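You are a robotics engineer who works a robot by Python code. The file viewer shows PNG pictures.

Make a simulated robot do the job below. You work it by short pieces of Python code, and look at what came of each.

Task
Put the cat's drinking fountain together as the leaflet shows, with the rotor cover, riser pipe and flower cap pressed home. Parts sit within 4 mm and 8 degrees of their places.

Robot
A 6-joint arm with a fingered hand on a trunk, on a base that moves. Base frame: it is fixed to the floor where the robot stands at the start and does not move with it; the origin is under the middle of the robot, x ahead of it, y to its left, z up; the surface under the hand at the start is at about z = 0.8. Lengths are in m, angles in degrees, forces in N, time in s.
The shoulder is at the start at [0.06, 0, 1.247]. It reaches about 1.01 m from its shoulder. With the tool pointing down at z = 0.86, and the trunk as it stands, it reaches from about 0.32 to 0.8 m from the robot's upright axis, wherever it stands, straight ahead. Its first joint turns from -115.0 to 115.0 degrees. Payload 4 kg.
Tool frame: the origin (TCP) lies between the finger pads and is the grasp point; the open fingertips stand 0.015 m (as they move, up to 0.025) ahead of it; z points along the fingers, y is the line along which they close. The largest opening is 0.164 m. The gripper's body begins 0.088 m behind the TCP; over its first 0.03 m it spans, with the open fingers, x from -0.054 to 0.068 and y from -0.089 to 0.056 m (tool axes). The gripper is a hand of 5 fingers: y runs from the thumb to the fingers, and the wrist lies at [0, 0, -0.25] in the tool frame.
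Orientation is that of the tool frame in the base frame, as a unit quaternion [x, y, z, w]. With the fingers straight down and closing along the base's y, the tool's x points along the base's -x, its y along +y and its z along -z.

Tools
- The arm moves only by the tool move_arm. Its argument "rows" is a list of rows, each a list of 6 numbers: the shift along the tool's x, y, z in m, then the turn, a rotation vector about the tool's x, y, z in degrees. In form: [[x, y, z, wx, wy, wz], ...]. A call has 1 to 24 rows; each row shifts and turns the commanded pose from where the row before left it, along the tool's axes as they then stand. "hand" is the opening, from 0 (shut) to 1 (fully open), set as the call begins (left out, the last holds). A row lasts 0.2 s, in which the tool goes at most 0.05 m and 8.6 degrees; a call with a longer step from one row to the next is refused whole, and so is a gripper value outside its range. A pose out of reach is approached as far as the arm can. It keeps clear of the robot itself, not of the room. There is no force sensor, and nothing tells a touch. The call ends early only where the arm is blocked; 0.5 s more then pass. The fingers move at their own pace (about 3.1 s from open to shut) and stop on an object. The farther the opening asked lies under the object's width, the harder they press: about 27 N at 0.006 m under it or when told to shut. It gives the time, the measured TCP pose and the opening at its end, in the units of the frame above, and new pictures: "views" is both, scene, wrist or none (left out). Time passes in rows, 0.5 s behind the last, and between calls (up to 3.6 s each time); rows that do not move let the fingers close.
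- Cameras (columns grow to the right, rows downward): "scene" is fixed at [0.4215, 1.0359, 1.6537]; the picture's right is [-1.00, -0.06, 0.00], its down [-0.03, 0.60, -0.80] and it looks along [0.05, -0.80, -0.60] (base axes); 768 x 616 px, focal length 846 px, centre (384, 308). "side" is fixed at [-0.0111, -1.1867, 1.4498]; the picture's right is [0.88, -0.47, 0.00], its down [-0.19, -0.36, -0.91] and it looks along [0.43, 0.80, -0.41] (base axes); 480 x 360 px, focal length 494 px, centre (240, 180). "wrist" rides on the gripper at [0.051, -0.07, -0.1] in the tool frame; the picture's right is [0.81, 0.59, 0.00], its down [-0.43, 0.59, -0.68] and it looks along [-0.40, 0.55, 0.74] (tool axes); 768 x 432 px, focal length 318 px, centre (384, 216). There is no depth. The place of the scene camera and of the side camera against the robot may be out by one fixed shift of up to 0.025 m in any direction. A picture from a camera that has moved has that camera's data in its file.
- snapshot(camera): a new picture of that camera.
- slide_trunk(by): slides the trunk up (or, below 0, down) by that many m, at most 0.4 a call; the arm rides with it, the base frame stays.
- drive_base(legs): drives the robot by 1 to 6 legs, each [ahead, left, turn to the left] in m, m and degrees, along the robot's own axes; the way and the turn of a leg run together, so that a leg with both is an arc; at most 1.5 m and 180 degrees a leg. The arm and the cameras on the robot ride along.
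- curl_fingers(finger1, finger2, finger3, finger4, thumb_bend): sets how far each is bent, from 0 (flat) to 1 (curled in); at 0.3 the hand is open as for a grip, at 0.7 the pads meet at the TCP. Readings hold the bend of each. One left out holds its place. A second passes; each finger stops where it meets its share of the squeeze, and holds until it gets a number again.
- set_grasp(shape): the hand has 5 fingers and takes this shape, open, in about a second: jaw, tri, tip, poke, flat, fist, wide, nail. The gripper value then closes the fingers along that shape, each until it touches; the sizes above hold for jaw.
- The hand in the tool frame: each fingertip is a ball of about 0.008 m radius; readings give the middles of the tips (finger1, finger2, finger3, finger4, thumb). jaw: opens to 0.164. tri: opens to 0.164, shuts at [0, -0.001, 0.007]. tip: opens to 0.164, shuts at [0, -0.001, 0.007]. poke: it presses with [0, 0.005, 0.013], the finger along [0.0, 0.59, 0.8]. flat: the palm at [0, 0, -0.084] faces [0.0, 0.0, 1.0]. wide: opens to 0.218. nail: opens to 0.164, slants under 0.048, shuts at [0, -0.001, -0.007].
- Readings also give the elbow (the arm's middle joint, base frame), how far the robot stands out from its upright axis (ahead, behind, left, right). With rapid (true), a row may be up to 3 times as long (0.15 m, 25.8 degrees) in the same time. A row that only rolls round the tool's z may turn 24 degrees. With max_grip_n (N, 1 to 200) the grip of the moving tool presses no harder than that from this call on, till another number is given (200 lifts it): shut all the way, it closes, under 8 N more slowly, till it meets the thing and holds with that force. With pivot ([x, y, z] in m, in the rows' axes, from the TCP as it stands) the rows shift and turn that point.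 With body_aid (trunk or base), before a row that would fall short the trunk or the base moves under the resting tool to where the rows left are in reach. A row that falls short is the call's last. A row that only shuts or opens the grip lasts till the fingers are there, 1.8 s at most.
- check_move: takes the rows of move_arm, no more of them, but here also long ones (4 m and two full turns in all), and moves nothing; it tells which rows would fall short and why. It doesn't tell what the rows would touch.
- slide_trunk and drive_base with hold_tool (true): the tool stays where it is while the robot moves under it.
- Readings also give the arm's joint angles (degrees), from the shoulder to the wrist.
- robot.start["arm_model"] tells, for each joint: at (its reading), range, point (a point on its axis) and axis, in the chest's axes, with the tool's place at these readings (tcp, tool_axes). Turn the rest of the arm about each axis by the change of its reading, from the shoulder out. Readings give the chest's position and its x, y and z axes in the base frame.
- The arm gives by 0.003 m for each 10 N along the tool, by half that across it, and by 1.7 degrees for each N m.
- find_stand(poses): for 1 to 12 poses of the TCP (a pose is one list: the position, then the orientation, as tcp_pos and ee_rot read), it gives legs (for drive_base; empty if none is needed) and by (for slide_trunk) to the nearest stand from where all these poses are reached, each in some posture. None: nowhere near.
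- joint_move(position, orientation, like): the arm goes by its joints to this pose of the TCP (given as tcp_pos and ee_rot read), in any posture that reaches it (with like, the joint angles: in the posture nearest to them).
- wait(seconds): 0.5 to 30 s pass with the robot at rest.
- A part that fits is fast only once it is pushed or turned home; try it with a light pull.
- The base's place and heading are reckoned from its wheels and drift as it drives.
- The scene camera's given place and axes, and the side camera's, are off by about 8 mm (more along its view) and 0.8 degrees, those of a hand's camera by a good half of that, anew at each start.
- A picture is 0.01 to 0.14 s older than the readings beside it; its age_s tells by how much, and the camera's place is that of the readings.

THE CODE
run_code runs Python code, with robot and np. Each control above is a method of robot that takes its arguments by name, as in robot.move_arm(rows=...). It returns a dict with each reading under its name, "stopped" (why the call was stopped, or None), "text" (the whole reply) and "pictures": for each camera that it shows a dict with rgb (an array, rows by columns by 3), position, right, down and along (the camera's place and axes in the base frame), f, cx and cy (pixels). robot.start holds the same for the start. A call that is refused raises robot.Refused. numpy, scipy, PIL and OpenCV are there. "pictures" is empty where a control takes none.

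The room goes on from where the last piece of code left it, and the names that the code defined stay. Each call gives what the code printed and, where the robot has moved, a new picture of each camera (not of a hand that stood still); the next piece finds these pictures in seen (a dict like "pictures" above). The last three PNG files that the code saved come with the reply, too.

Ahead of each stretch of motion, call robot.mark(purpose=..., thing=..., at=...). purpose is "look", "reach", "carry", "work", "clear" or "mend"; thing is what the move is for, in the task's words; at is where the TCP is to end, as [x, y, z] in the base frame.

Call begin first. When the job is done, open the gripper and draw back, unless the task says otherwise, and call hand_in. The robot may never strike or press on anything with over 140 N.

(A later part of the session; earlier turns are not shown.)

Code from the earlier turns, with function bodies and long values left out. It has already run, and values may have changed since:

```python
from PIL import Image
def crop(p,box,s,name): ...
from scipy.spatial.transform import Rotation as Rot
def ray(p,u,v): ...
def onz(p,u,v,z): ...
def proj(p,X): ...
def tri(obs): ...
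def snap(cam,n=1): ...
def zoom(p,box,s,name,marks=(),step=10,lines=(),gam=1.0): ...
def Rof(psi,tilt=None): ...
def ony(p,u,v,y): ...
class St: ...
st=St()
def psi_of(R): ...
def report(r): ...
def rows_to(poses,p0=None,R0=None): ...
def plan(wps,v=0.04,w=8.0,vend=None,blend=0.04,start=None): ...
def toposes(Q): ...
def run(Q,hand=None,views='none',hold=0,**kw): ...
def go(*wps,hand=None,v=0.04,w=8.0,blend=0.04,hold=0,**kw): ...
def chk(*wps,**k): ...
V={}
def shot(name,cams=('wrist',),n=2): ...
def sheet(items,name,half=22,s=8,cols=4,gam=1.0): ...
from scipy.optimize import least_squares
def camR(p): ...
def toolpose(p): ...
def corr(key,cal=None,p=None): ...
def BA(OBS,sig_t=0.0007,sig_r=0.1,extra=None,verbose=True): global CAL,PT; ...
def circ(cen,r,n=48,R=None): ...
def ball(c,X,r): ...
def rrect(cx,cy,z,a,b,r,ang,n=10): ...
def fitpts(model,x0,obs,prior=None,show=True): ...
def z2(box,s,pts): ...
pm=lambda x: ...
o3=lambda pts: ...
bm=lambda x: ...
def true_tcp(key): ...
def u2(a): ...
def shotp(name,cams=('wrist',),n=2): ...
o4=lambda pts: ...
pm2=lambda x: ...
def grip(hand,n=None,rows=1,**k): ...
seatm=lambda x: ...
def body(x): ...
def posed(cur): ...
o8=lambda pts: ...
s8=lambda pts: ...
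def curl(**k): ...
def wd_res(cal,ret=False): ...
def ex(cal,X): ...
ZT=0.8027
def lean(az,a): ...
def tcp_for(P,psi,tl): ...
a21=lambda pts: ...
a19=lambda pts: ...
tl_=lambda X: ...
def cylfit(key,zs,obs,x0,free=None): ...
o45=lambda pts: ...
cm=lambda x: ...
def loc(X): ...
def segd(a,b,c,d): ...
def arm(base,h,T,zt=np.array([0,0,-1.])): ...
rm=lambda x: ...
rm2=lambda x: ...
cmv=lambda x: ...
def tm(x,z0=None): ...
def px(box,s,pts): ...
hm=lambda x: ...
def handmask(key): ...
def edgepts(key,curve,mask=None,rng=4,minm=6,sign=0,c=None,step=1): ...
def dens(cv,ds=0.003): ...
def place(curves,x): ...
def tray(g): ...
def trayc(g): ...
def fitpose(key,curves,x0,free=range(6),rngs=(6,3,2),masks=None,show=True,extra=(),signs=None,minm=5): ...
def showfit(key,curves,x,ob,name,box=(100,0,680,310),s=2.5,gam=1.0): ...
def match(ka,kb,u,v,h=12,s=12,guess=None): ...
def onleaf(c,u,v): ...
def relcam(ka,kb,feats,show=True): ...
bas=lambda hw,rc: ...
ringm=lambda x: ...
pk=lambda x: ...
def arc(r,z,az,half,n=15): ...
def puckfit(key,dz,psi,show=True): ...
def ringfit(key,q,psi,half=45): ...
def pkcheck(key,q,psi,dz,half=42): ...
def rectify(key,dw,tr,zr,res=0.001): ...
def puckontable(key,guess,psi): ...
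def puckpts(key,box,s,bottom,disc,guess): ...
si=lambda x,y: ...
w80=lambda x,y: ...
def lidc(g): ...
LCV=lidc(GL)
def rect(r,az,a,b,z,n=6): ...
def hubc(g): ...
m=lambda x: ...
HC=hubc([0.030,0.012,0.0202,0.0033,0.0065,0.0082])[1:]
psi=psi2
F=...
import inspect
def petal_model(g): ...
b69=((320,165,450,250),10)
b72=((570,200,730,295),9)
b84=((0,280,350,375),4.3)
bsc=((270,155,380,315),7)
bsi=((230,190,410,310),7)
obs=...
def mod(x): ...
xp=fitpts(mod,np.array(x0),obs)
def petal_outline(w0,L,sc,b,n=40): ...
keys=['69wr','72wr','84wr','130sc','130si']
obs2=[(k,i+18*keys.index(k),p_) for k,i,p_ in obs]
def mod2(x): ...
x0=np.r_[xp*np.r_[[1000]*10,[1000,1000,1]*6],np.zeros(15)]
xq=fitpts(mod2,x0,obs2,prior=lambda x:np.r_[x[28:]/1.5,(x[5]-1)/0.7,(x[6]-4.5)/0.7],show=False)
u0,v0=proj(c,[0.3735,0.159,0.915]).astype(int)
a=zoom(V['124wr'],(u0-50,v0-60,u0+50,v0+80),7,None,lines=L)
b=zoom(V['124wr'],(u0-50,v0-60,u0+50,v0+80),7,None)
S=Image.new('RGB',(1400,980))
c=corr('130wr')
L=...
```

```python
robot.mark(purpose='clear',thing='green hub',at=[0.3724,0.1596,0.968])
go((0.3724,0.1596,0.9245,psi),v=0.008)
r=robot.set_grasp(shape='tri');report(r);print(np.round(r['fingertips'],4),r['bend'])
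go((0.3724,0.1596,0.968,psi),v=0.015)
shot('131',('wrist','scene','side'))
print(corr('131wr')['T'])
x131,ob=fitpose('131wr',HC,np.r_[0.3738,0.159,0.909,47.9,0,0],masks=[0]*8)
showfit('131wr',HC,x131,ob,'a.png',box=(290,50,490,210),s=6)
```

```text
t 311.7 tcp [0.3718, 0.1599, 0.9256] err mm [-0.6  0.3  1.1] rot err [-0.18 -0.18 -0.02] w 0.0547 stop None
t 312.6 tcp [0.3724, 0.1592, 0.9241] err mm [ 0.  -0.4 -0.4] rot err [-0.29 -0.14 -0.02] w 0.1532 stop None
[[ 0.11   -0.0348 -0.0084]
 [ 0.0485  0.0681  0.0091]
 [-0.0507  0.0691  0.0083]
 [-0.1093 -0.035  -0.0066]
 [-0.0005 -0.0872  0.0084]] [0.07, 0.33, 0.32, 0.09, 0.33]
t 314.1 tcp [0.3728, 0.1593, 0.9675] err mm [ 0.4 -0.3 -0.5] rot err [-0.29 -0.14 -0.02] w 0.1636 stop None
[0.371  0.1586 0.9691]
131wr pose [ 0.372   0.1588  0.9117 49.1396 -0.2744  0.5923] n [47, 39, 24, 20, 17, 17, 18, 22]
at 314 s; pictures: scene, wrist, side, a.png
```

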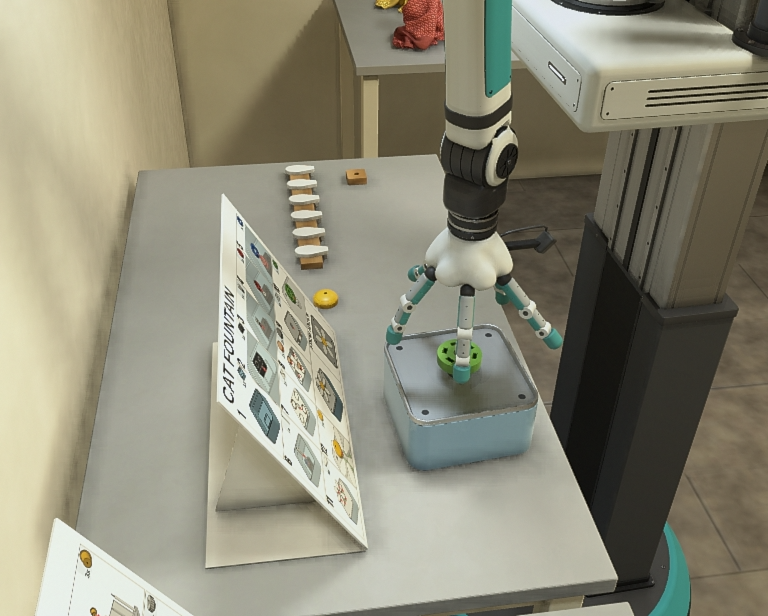

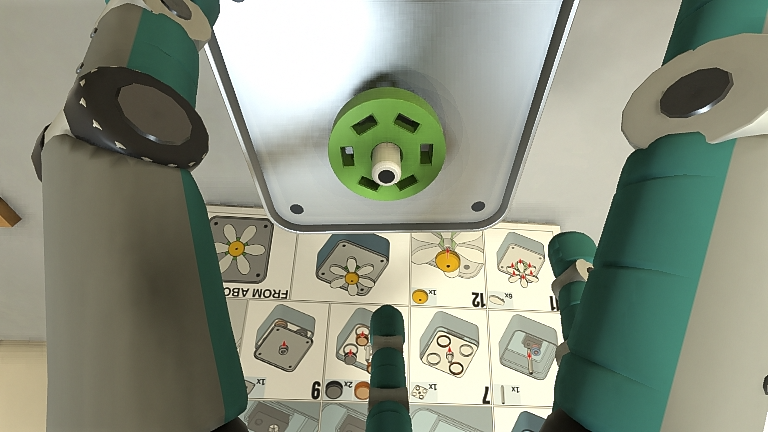

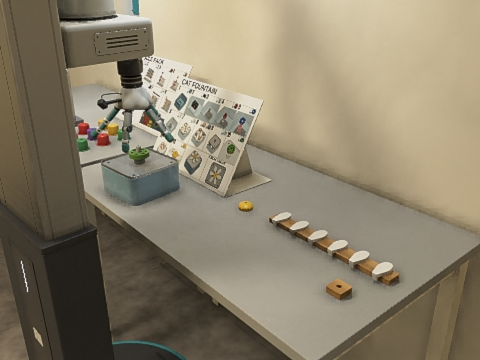

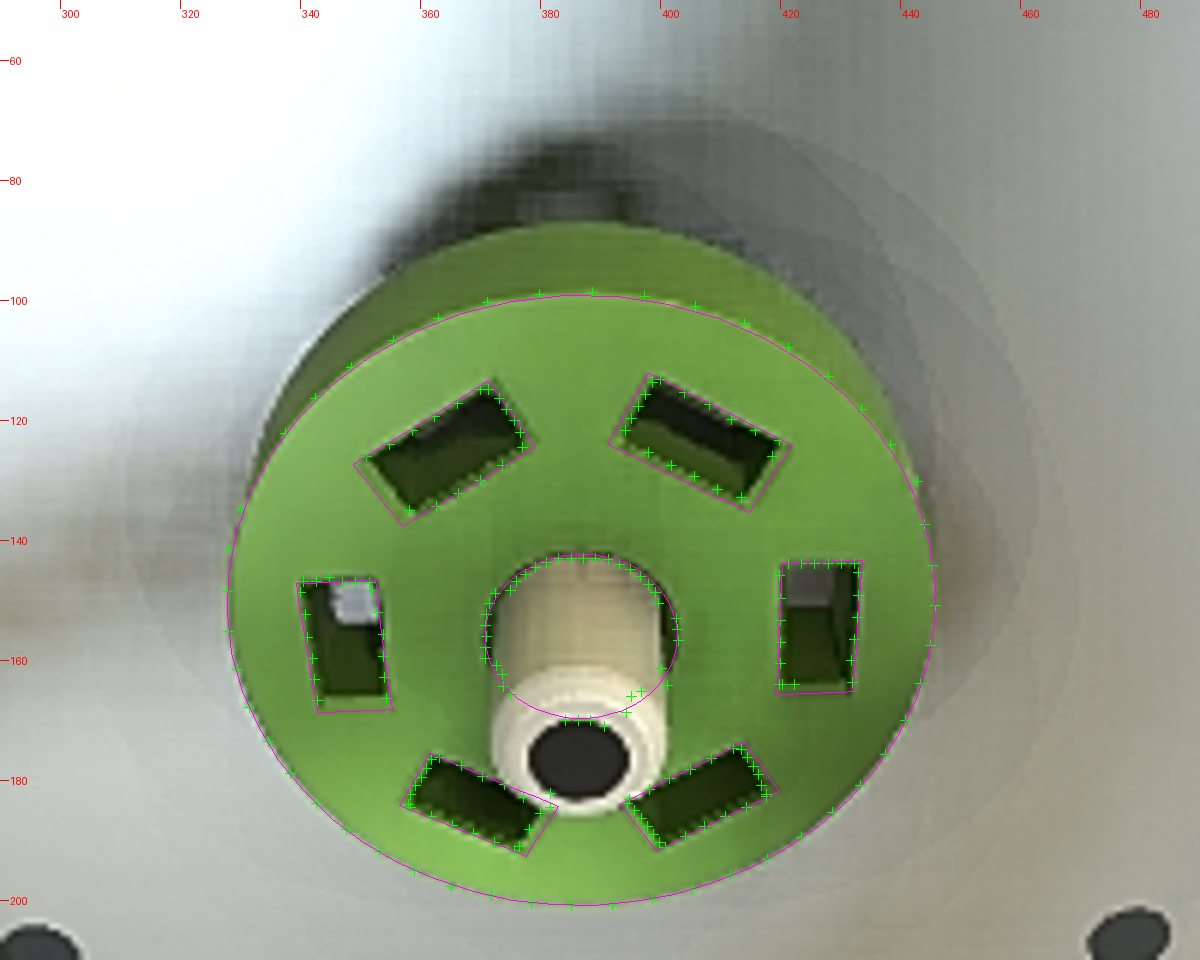

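```python
print(F if 'F' in globals() else None)
print([ (np.round(c[:,2].mean(),4),np.round(np.hypot(*c[:,:2].T).mean(),4),len(c)) for c in HC])
c=corr('131wr')
L=[(proj(c,circ([x131[0],x131[1],z],r)),col) for z,r,col in ((0.9117,0.030,(0,255,255)),(0.9097,0.030,(255,0,255)),(0.9077,0.030,(255,255,0)),(0.9408,0.004,(255,0,0)),(0.943,0.004,(0,0,255)))]
zoom(V['131wr'],(310,70,470,210),7,'a.png',lines=L)
S=Image.new('RGB',(768,864));S.paste(Image.fromarray(V['124wr']['rgb']),(0,0));S.paste(Image.fromarray(V['126wr']['rgb']),(0,432));S.save('b.png')
zoom(V['131si'],(115,135,165,180),18,'c.png')
```

```text
[(87, 196, 0.815), (733, 258, 0.83), (700, 328, 0.85), (440, 352, 'L'), (462, 345, 'L'), (350, 350, 'L'), (330, 385, 'L'), (313, 385, 'L'), (480, 390, 'L'), (435, 387, 'L'), (290, 340, 'L'), (473, 297, 'L'), (420, 294, 'L')]
[(np.float64(0.012), np.float64(0.03), 49), (np.float64(0.012), np.float64(0.0082), 49), (np.float64(0.012), np.float64(0.021), 25), (np.float64(0.012), np.float64(0.021), 25), (np.float64(0.012), np.float64(0.021), 25), (np.float64(0.012), np.float64(0.021), 25), (np.float64(0.012), np.float64(0.021), 25), (np.float64(0.012), np.float64(0.021), 25)]
at 314 s; pictures: a.png, b.png, c.png
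```

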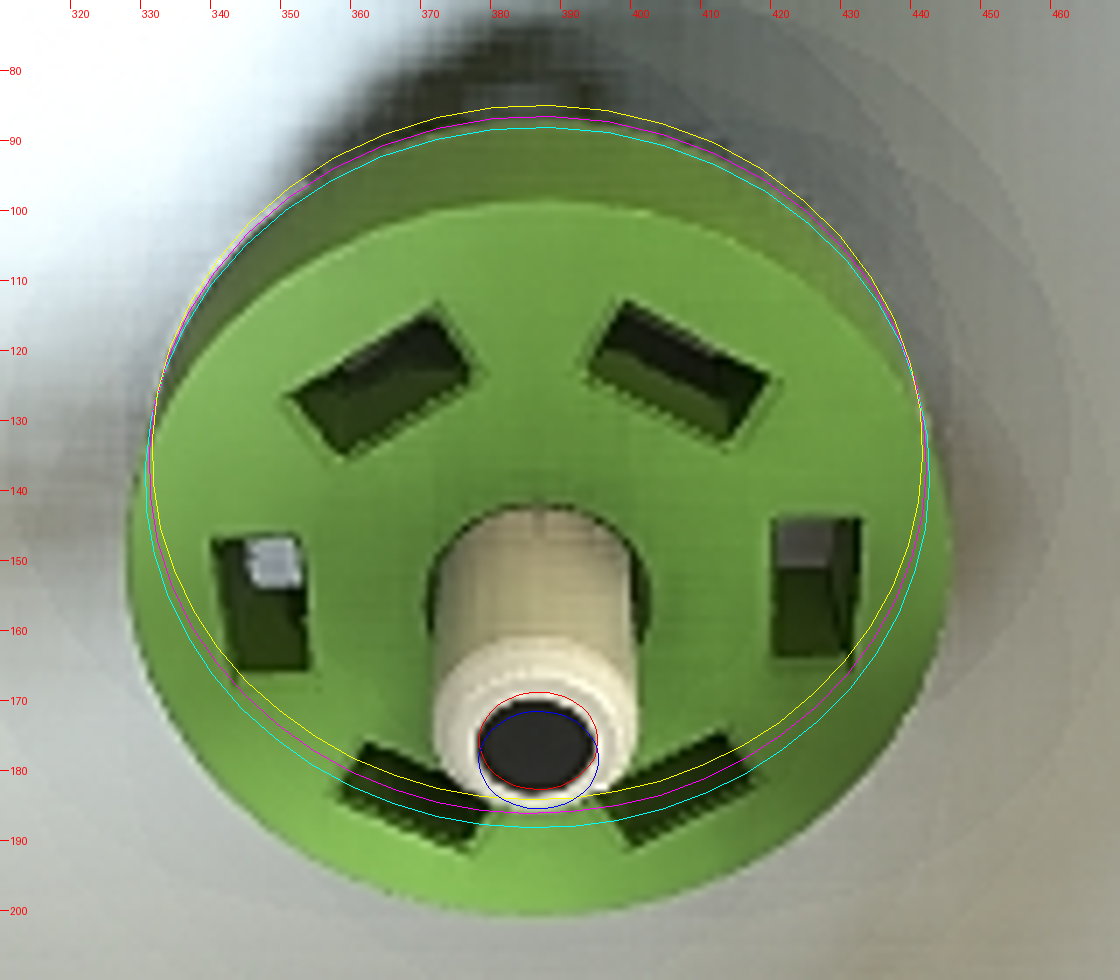

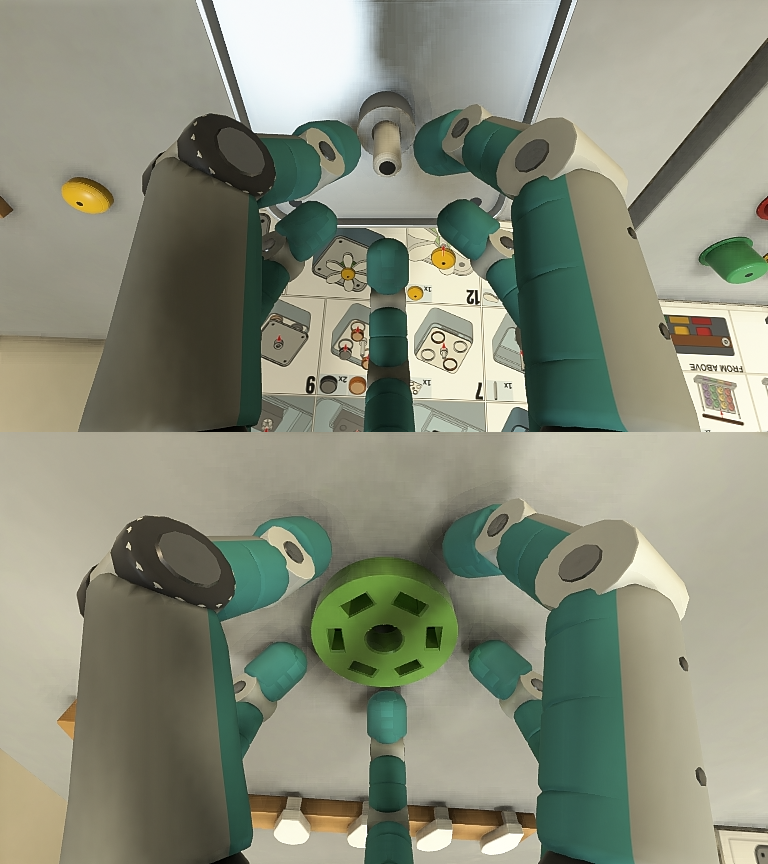

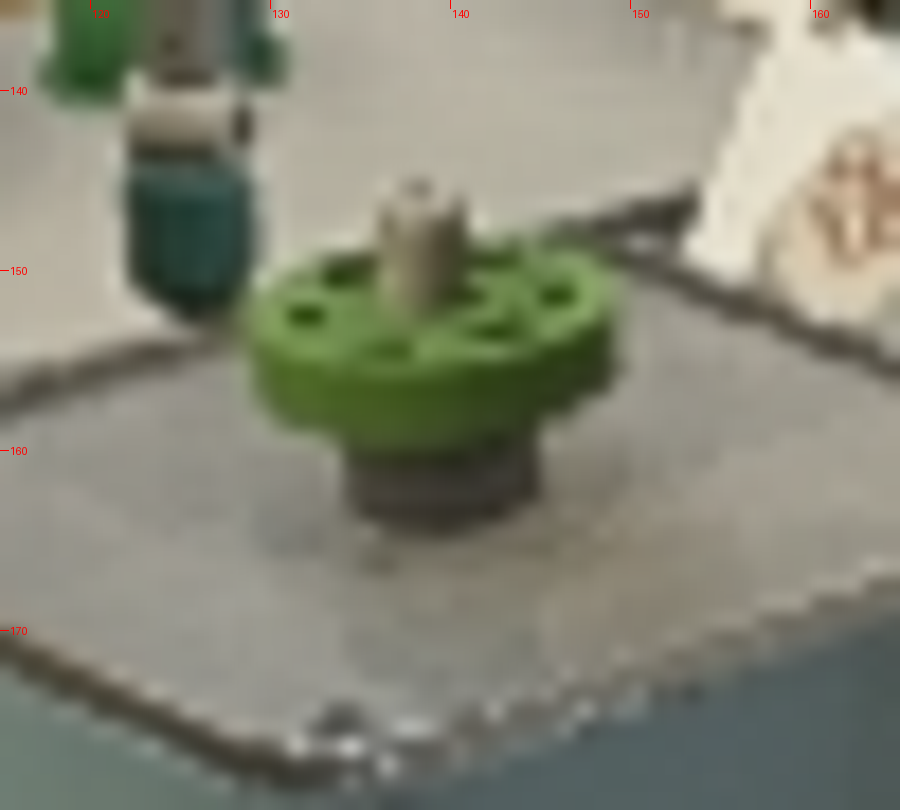

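```python
G=xq[:9]/1000
PO=petal_outline(*G[:4],n=200)
def sdist(P,q):
    A=P[:-1];B=P[1:]-A;t=np.clip(((q-A)*B).sum(1)/(B*B).sum(1),0,1);dv=q-A-t[:,None]*B;dd=np.hypot(*dv.T);j=dd.argmin()
    return dd[j]*np.sign(B[j,0]*dv[j,1]-B[j,1]*dv[j,0])
def trig(s0,rb=0.0072):
    def tips(x):return [np.array([s0,x[1]])+x[0]*u2(x[2]+a) for a in (126,54,-90)]
    s=least_squares(lambda x:[sdist(PO,q)-rb for q in tips(x)],[0.022,0,0],x_scale=[.001,.001,1])
    return s.x,np.array(tips(s.x))
R0=0.020-G[5]-G[6]/2
def rot2(P,a):return P@np.array([u2(a),u2(a+90)])
for s0 in (0.034,0.036,0.038,0.040,0.042,0.044):
    x,T=trig(s0)
    nb=[rot2(PO+[R0,0],a)-[R0,0] for a in (60,-60)]
    print(s0,np.round(x*[1000,1000,1],1),np.round(T*1000,1).tolist(),'nb',np.round([1000*sdist(nb[0],T[0]),1000*sdist(nb[1],T[2])],1))
PET=[np.r_[xq[10+3*i:12+3*i]/1000,0.824,xq[12+3*i],0,0] for i in range(6)]
# rack
c=corr('72wr')
print([np.round(onz(c,*px(*b72,[q])[0],0.816),4) for q in [(1360,367),(700,333),(100,289),(700,587),(100,555)]])
print([np.round((onz(c,*px(*b72,[q])[0],0.816)[:2]-PET[1][:2])@u2(12.5),4) for q in [(700,333),(100,289),(700,587),(100,555)]])
print(onz(c,*px(*b72,[(1262,278)])[0],ZT),tri([(c,*px(*b72,[(1360,367)])[0]),(corr('84wr'),*px(*b84,[(1424,207)])[0]),(corr('130sc'),*px(*bsc,[(371,750)])[0]),(corr('130si'),*px(*bsi,[(273,194)])[0])]))
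```

```text
0.034 [23.2  1.2  4.5] [[18.9, 18.8], [46.1, 20.9], [35.8, -22.0]] nb [ 9.7 19.8]
0.036 [23.2  1.2  0.8] [[22.1, 19.7], [49.3, 20.1], [36.3, -22.0]] nb [11.4 20.3]
0.038 [23.1  1.1 -4. ] [[25.8, 20.7], [52.9, 18.8], [36.4, -22.0]] nb [13.2 20.3]
0.04 [23.1  0.8 -9.8] [[29.8, 21.5], [56.6, 16.9], [36.1, -22.0]] nb [15.6 20. ]
0.042 [ 23.1   0.1 -16.8] [[34.4, 22.0], [60.4, 14.1], [35.3, -22.0]] nb [18.8 19.5]
0.044 [ 23.4  -1.6 -30.5] [[41.7, 21.7], [65.5, 7.7], [32.1, -21.8]] nb [24.8 17.1]
[array([ 0.6044, -0.2008,  0.816 ]), array([ 0.6203, -0.2684,  0.816 ]), array([ 0.6329, -0.3298,  0.816 ]), array([ 0.652 , -0.2347,  0.816 ]), array([ 0.6669, -0.301 ,  0.816 ])]
[np.float64(0.0122), np.float64(0.0112), np.float64(0.0504), np.float64(0.0506)]
[ 0.605  -0.1999  0.8027] (array([ 0.6054, -0.1994,  0.8153]), [array([-0.5,  0.4]), array([-0.2, -0.1]), array([0.2, 0.1]), array([-0.1, -0.1])])
at 314 s; pictures: none, as the robot has not moved
```

```python
S0=0.040;gx,_=trig(S0)
def gpose(x):
    p=x[:2]+S0*u2(x[3])+gx[1]*u2(x[3]+90);return p,x[3]+gx[2]
p,a=gpose(PET[0]);print(p,a)
W=[(0.395,0.135,0.985,psi+3),(0.48,0.02,0.985,-20),(p[0]-0.01,p[1]+0.015,0.915,a),(p[0],p[1],0.853,a)]
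chk(*W,blend=0.05)
robot.mark(purpose='reach',thing='first petal',at=[p[0],p[1],0.83])
go(*W,hand=0.27,blend=0.05,v=0.04)
shot('132')
print(corr('132wr')['T'],np.round(V['132wr']['tips']*1000,1).tolist())
PM=petal_model(G)
zoom(V['132wr'],(250,60,530,260),4.5,'a.png',step=20,lines=[proj(corr('132wr'),q) for i in (0,1) for q in place(PM,PET[i])])
```

```text
[ 0.6386 -0.2218] 5.677440268557065
15 every row is in reach
fingertips at the last pose, as now bent (base frame): [[0.53, -0.27, 0.865], [0.578, -0.155, 0.847], [0.684, -0.145, 0.848], [0.751, -0.247, 0.863], [0.647, -0.312, 0.848]]
t 318.2 tcp [0.6389, -0.223, 0.8543] err mm [ 0.3 -1.2  1.3] rot err [-0.11 -0.01 -0.18] w 0.045 stop None
[ 0.6378 -0.2223  0.8543] [[110.4, -34.4, -8.5], [18.2, 24.3, 5.9], [-17.9, 24.2, 6.4], [-110.7, -35.8, -8.8], [0.3, -29.9, 6.3]]
at 318 s; pictures: scene, wrist, side, a.png
```

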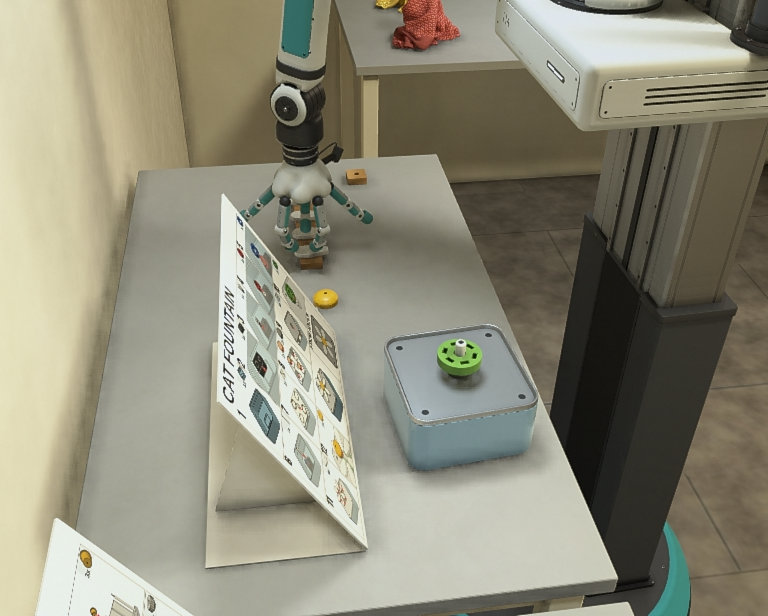

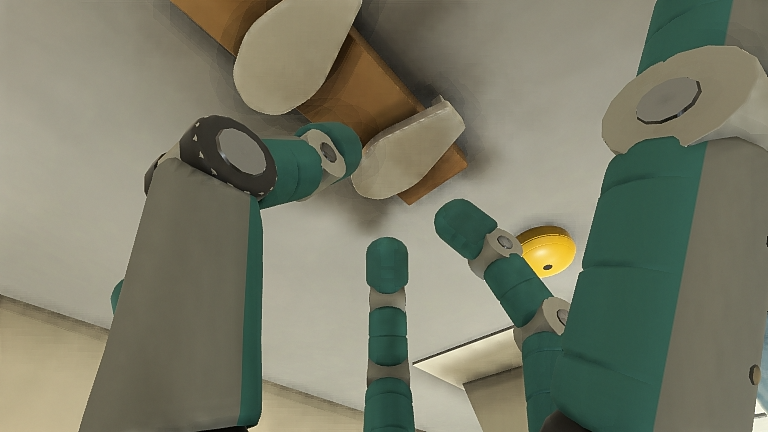

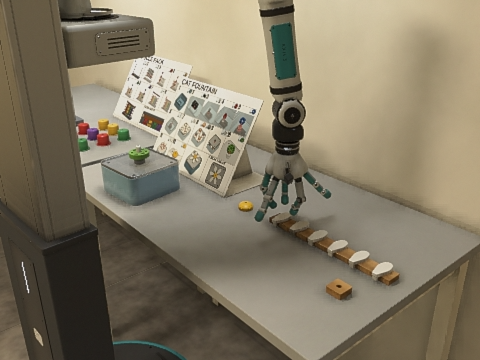

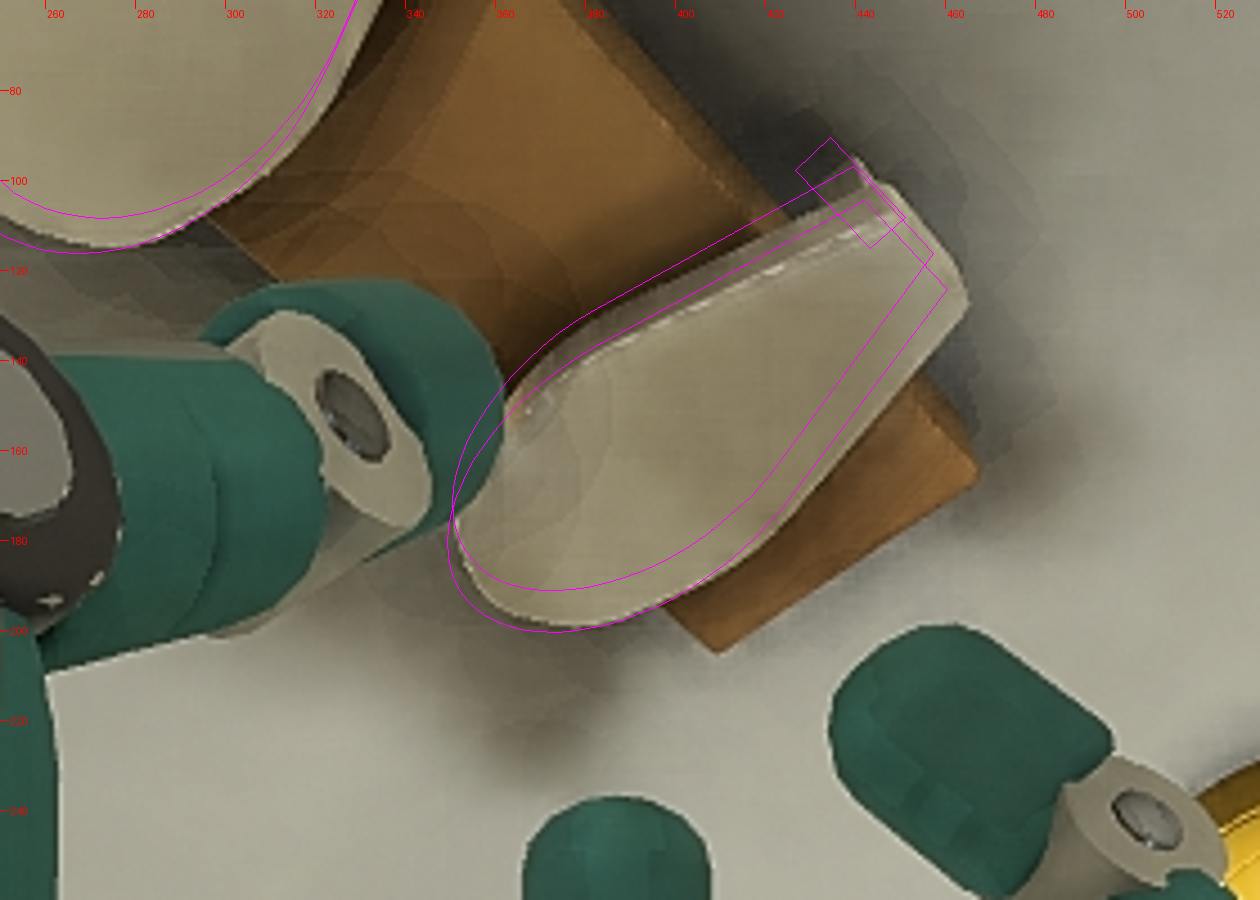

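```python
shot('132',n=4)
zoom(V['132wr'],(340,85,480,215),9,'a.png',gam=0.8)
zoom(V['132wr'],(220,0,380,125),8,'b.png',gam=0.8)
```

```text
at 318 s; pictures: a.png, b.png
```

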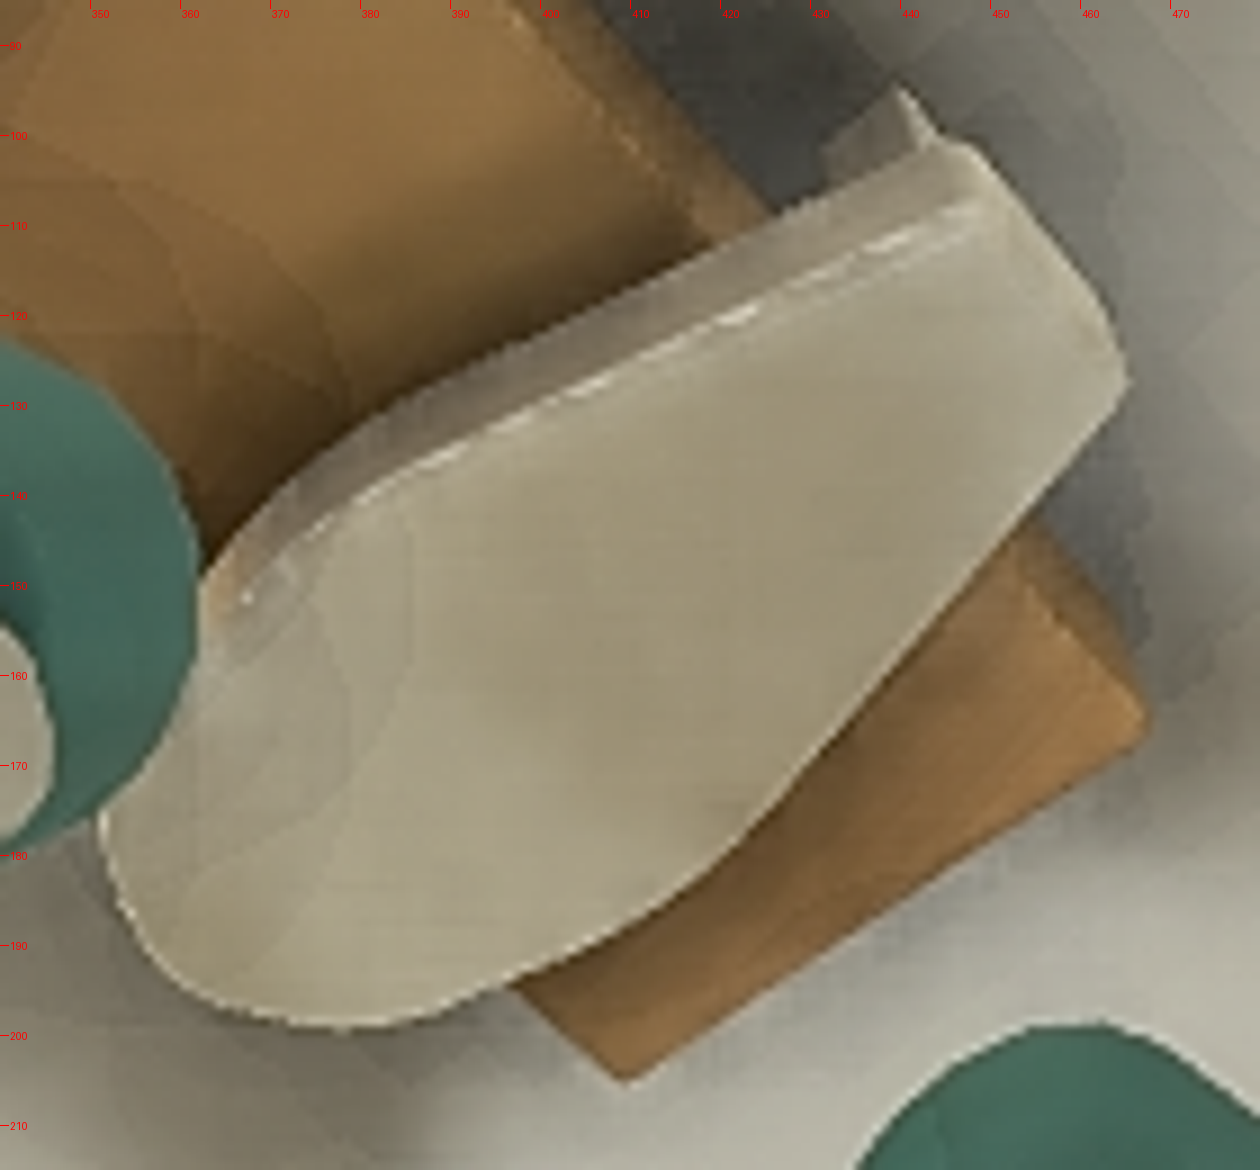

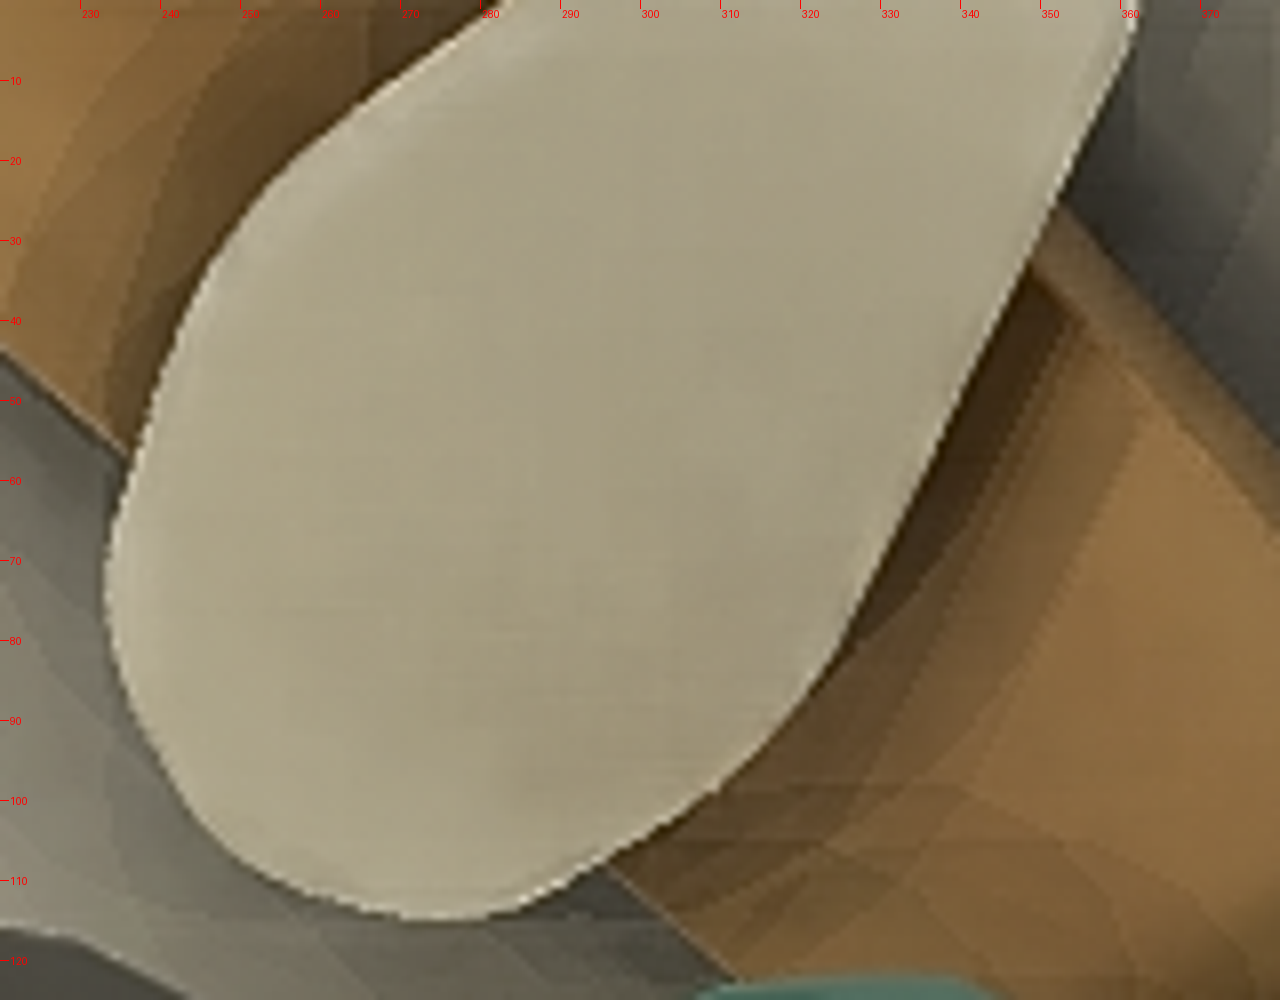

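```python
ba=((340,85,480,215),9);bb=((220,0,380,125),8)
ANG=np.array([100,88,75,60,45,33,22,11,0.])
def outl(w0,rad):
    P=np.array([0.036,0])+np.array([r_*u2(a_) for r_,a_ in zip(rad,ANG)])
    P=np.r_[[[0,w0/2]],P]
    return np.r_[P,P[-2::-1]*[1,-1],P[:1]]
ANG=np.array([118,100,80,60,45,33,22,11,0.])
def pmodel(g):
    P=outl(g[0],g[6:]);t,s1,tt,tw,tl=g[1:6]
    top=np.c_[P,np.zeros(len(P))];bot=top-[0,0,t]
    tab=np.array([[s1,tw/2],[s1+tt,tw/2],[s1+tt,-tw/2],[s1,-tw/2],[s1,tw/2]]);tab=np.c_[tab,np.full(5,-t-tl)]
    return [top,bot,tab]
o132=[('132wr',0,px(*ba,[(1122,392),(1060,465),(950,595),(850,715),(780,795),(715,865),(640,920),(560,963),(470,1003),(410,1022),(340,1030),(270,1022),(200,1000),(150,955),(115,895),(99,830),(600,392),(740,320),(900,243),(450,460),(370,500)])),
('132wr',1,px(*ba,[(880,166),(780,214),(650,282),(520,347),(420,393),(340,440),(270,502),(215,562),(985,152),(1040,218),(1095,290)])),
('132wr',2,px(*ba,[(893,86),(825,145),(860,115),(915,103)])),
('132wr',3,px(*bb,[(1120,70),(1030,262),(940,450),(860,615),(820,680),(770,740),(700,805),(600,868),(530,903),(450,921),(370,913),(290,892),(230,853),(180,795),(135,710),(110,640),(104,575),(118,500)])),
('132wr',4,px(*bb,[(155,395),(190,305),(240,220),(300,152),(400,78),(480,18)]))]
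keys=['69wr','72wr','84wr','130sc','130si','132wr']
obs2=[(k,i+18*keys.index(k),p_) for k,i,p_ in obs+o132]
rad0=[ (lambda d:d)(1000*np.interp(a_,np.degrees(np.arctan2(PO[100:0:-1,1],PO[100:0:-1,0]-0.036)),np.hypot(PO[100:0:-1,1],PO[100:0:-1,0]-0.036))) for a_ in ANG]
def mod3(x):
    M=pmodel(x[:15]/1000);base=[]
    for i in range(6):base+=place(M,np.r_[x[16+3*i:18+3*i]/1000,x[15]/1000,x[18+3*i],0,0])
    out=[]
    for j in range(6):out+=[q+x[34+3*j:37+3*j]/1000 for q in base]
    return out
x0=np.r_[12.4,7.6,1.4,4.6,11,10,rad0,824,xq[10:43],-2,0,0]
xr=fitpts(mod3,x0,obs2,prior=lambda x:np.r_[x[34:]/1.2,(x[2]-1)/1,(x[3]-4.5)/1,(x[15]-823.7)/0.5],show=False)
print(np.round(xr[:16],2));print(np.round(xr[16:34].reshape(6,3),1));print(np.round(xr[34:].reshape(6,3),1))
zoom(V['132wr'],*ba,'a.png',lines=[proj(corr('132wr'),q) for q in mod3(xr)[90:96]],gam=.8)
zoom(V['132wr'],*bb,'b.png',lines=[proj(corr('132wr'),q) for q in mod3(xr)[90:96]],gam=.8)
```

```text
[ 12.38   7.46   2.39   4.75  11.23  10.82  15.88  15.21  15.05  16.6   17.9   20.23  22.23  23.29  24.15 823.87]
[[ 599.2 -231.    12.6]
 [ 612.  -291.2   11.8]
 [ 626.3 -352.2   13. ]
 [ 639.3 -412.7   12.4]
 [ 651.7 -474.1   12.9]
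 [ 664.8 -534.1   11.7]]
[[-0.1 -0.5 -0.2]
 [ 0.1  0.1  0.6]
 [ 0.4  0.4 -0.1]
 [-0.1 -0.3  0.4]
 [ 0.5 -0.1  0.3]
 [-1.   0.3  0.1]]
at 318 s; pictures: a.png, b.png
```

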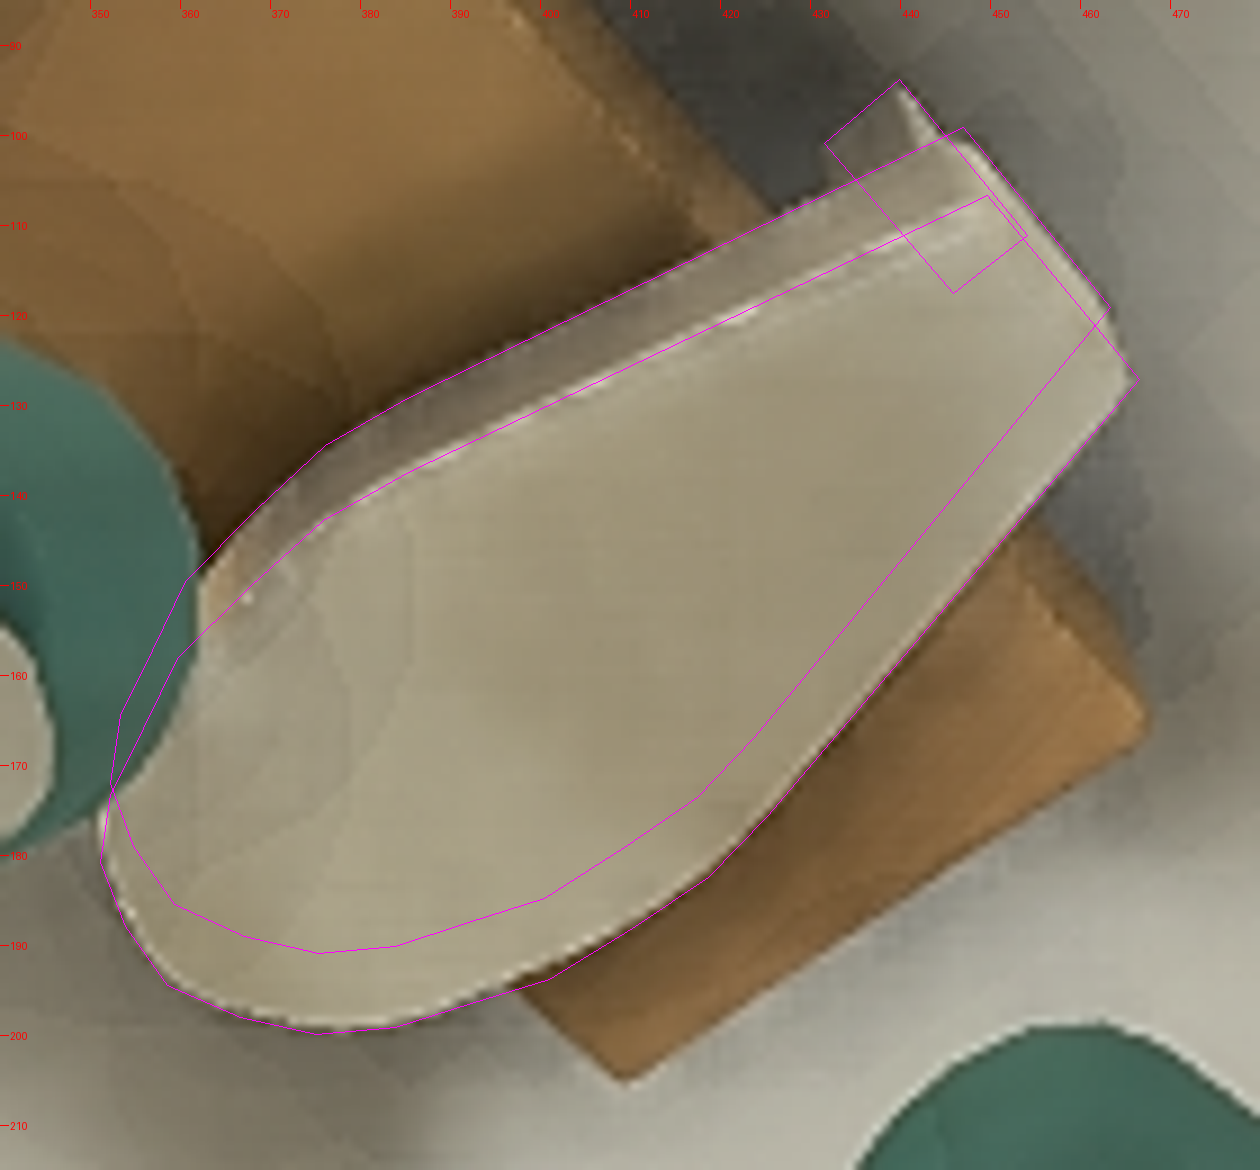

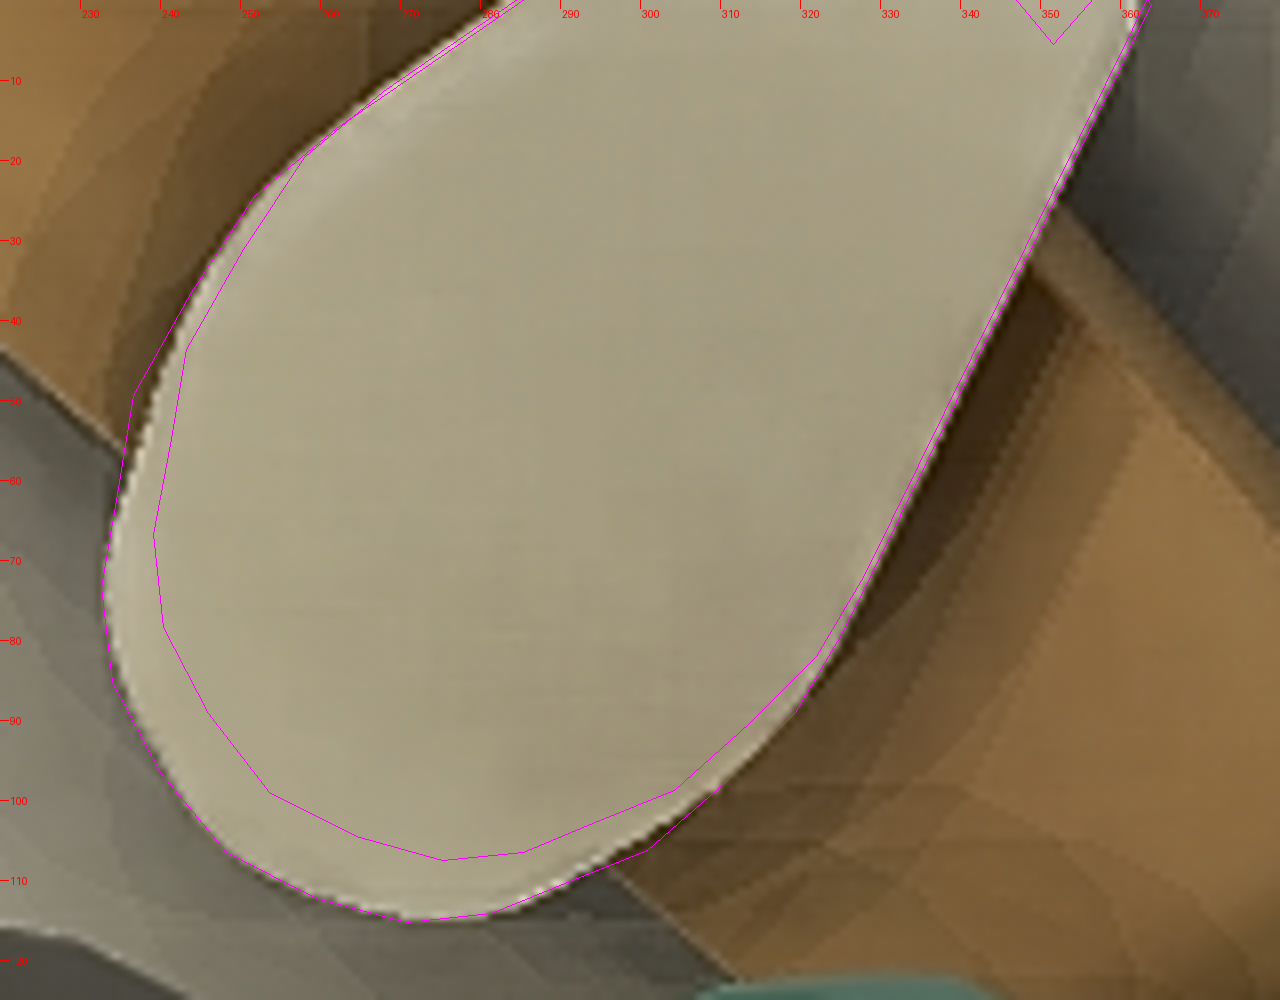

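```python
gp=xr[:15]/1000;gp[9]=0.0162
PM=pmodel(gp);PO=PM[0][:,:2]
gx,T=trig(S0);print(gx,T)
PET=[np.r_[xr[16+3*i:18+3*i]/1000,0.824,xr[18+3*i],0,0] for i in range(6)]
x=PET[0].copy();x[:2]+=xr[49:51]/1000
p,a=gpose(x);Tt=corr('132wr')['T'];d=p-Tt[:2];print(p,a,d)
q=st.p[:2]+d
go((q[0],q[1],0.842,a+0.2),(q[0],q[1],0.8292,a+0.2),v=0.01)
shot('133',('wrist','side'))
print(corr('133wr')['T'],np.round(V['133wr']['tips']*1000,1).tolist())
zoom(V['133wr'],(280,100,540,290),5,'a.png',step=20,lines=[proj(corr('133wr'),q) for q in place(PM,x)],gam=.8)
```

```text
[ 0.0232  0.0009 -8.7474] [[ 0.0294  0.0215]
 [ 0.0564  0.0174]
 [ 0.0365 -0.0221]]
[ 0.6371 -0.2211] 3.8074834398230415 [-0.0007  0.0012]
t 319.2 tcp [0.6394, -0.2215, 0.8315] err mm [ 1.4 -0.9  2.3] rot err [-0.    0.11  0.23] w 0.045 stop None
[ 0.6389 -0.2238  0.8325] [[110.4, -34.4, -8.5], [18.2, 24.3, 5.9], [-17.9, 24.2, 6.4], [-110.7, -35.8, -8.8], [0.3, -29.9, 6.3]]
at 319 s; pictures: scene, wrist, side, a.png
```

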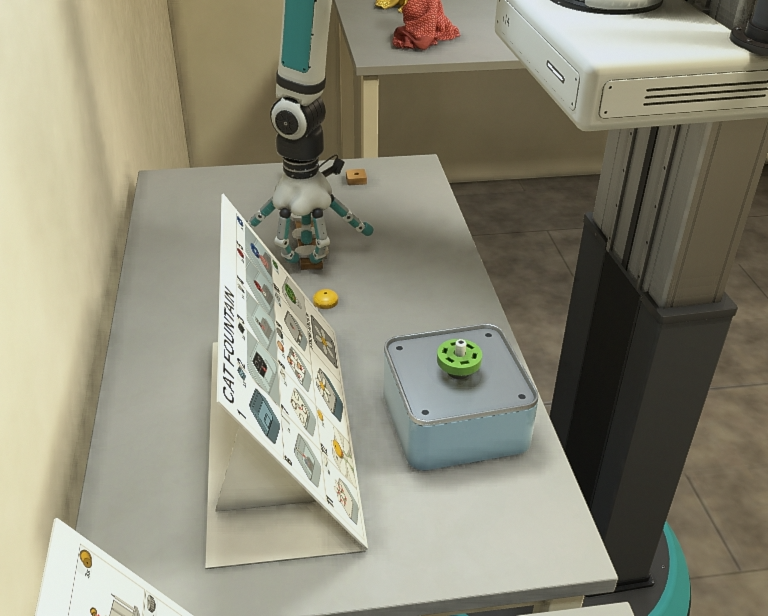

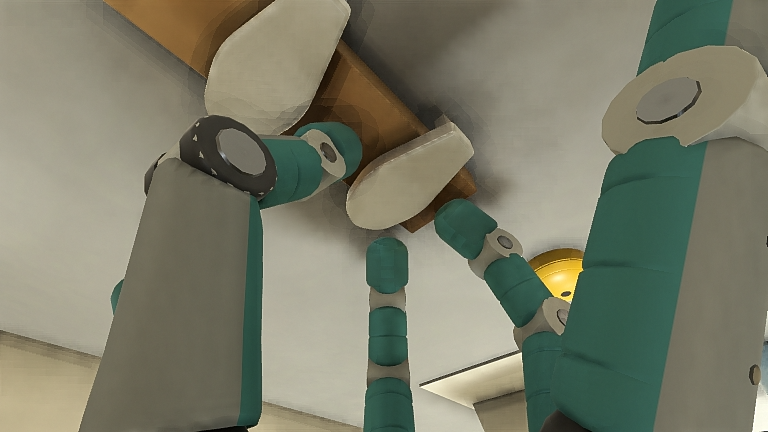

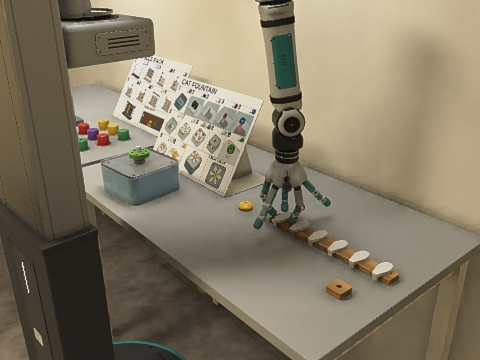

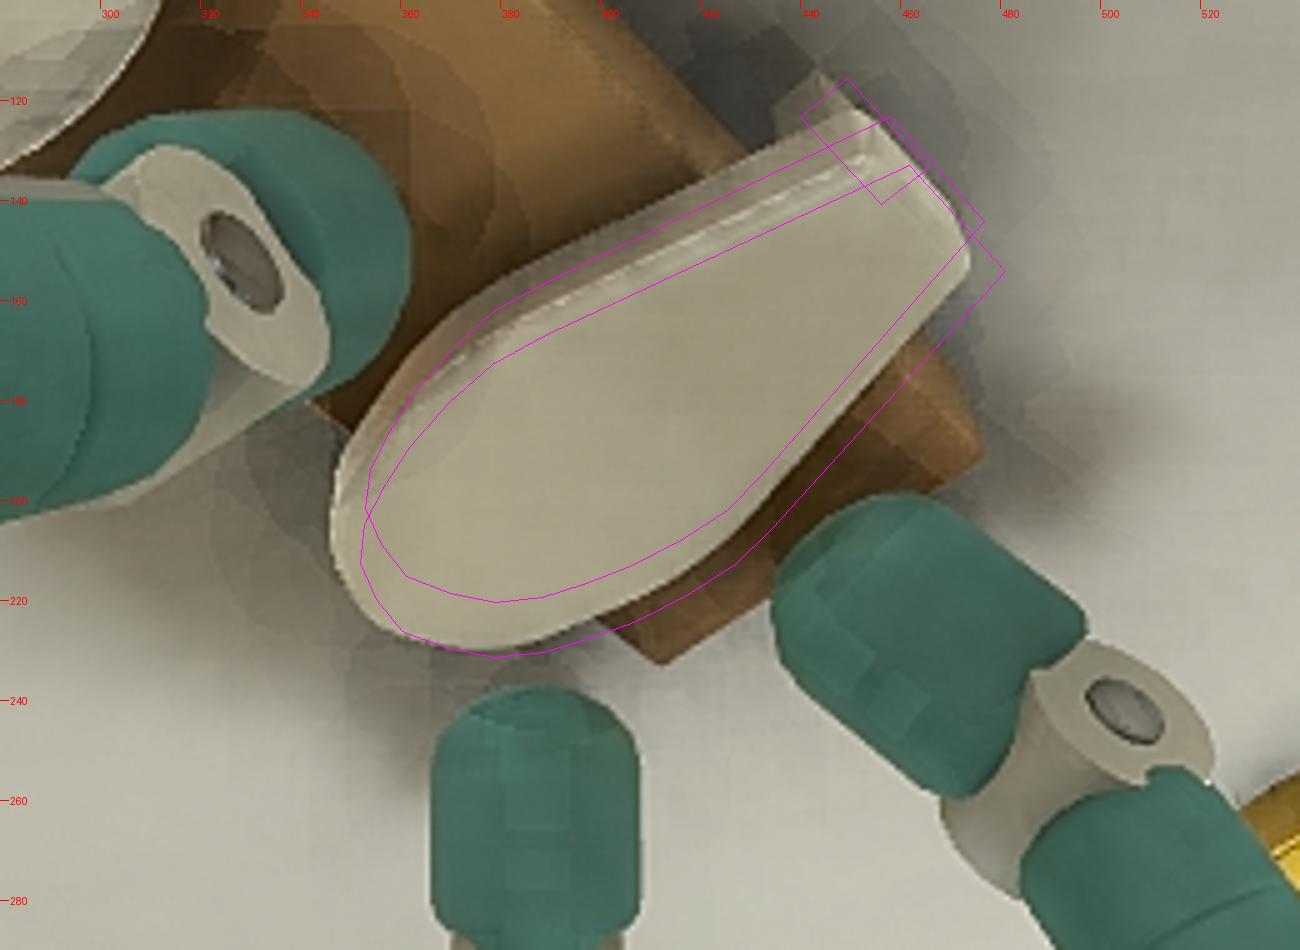

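```python
def dn(P,step=0.002):
    out=[P[0]]
    for a,b in zip(P[:-1],P[1:]):
        n=max(1,int(round(np.linalg.norm(b-a)/step)));out+=list(np.linspace(a,b,n+1)[1:])
    return np.array(out)
def sub(P,f0,f1):
    Q=dn(P,0.0005);n=len(Q);return Q[int(f0*n):int(f1*n)+1:4]
top,bot,tab=PM
PC=[sub(top[:13],0.03,1.0),sub(bot[14:19],0.0,0.93),sub(bot[18:20],0.2,0.85)]
def relp(key,x):
    c=corr(key);R=Rot.from_rotvec(np.radians([x[4],x[5],0]))*Rot.from_euler('z',x[3],degrees=True)
    return c['TR'].T@(x[:3]-c['T']),c['TR'].T@R.as_matrix()
def tcp_in_petal(key,x):
    c=corr(key);R=(Rot.from_rotvec(np.radians([x[4],x[5],0]))*Rot.from_euler('z',x[3],degrees=True)).as_matrix()
    t=R.T@(c['T']-x[:3]);xx=-R.T@c['TR'][:,0]
    tips=(R.T@(c['T'][:,None]+c['TR']@V[key]['tips'].T-x[:3,None])).T
    print('tcp in petal mm',np.round(t*1000,1),'yaw',np.round(np.degrees(np.arctan2(xx[1],xx[0])),1),'gap',[round(1000*sdist(PO,tips[i,:2]),1) for i in(1,2,4)],'z',np.round(tips[[1,2,4],2]*1000,1))
    return t,np.degrees(np.arctan2(xx[1],xx[0]))
x133,ob=fitpose('133wr',PC,x+[0.001,-0.002,0,0,0,0],free=[0,1,2,3],masks=[0]*3,rngs=(5,3,2),minm=3)
tcp_in_petal('133wr',x133)
x132,ob2=fitpose('132wr',PC,x,free=[0,1,2,3],masks=[0]*3,rngs=(3,2),minm=3)
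tcp_in_petal('132wr',x132)
showfit('133wr',PC+[tab],x133,ob,'a.png',box=(320,100,500,250),s=7,gam=.8)
```

```text
133wr pose [ 0.5997 -0.2329  0.8242 12.4401  0.      0.    ] n [40, 21, 4]
tcp in petal mm [40.3  0.5  8.3] yaw -8.2 gap [np.float64(13.4), np.float64(13.8), np.float64(14.1)] z [2.4 1.9 2. ]
132wr pose [ 0.5984 -0.2302  0.8232 12.2496  0.      0.    ] n [40, 21, 4]
tcp in petal mm [40.2 -0.6 31.1] yaw -6.6 gap [np.float64(12.1), np.float64(12.9), np.float64(15.4)] z [25.3 24.7 24.9]
at 319 s; pictures: a.png
```

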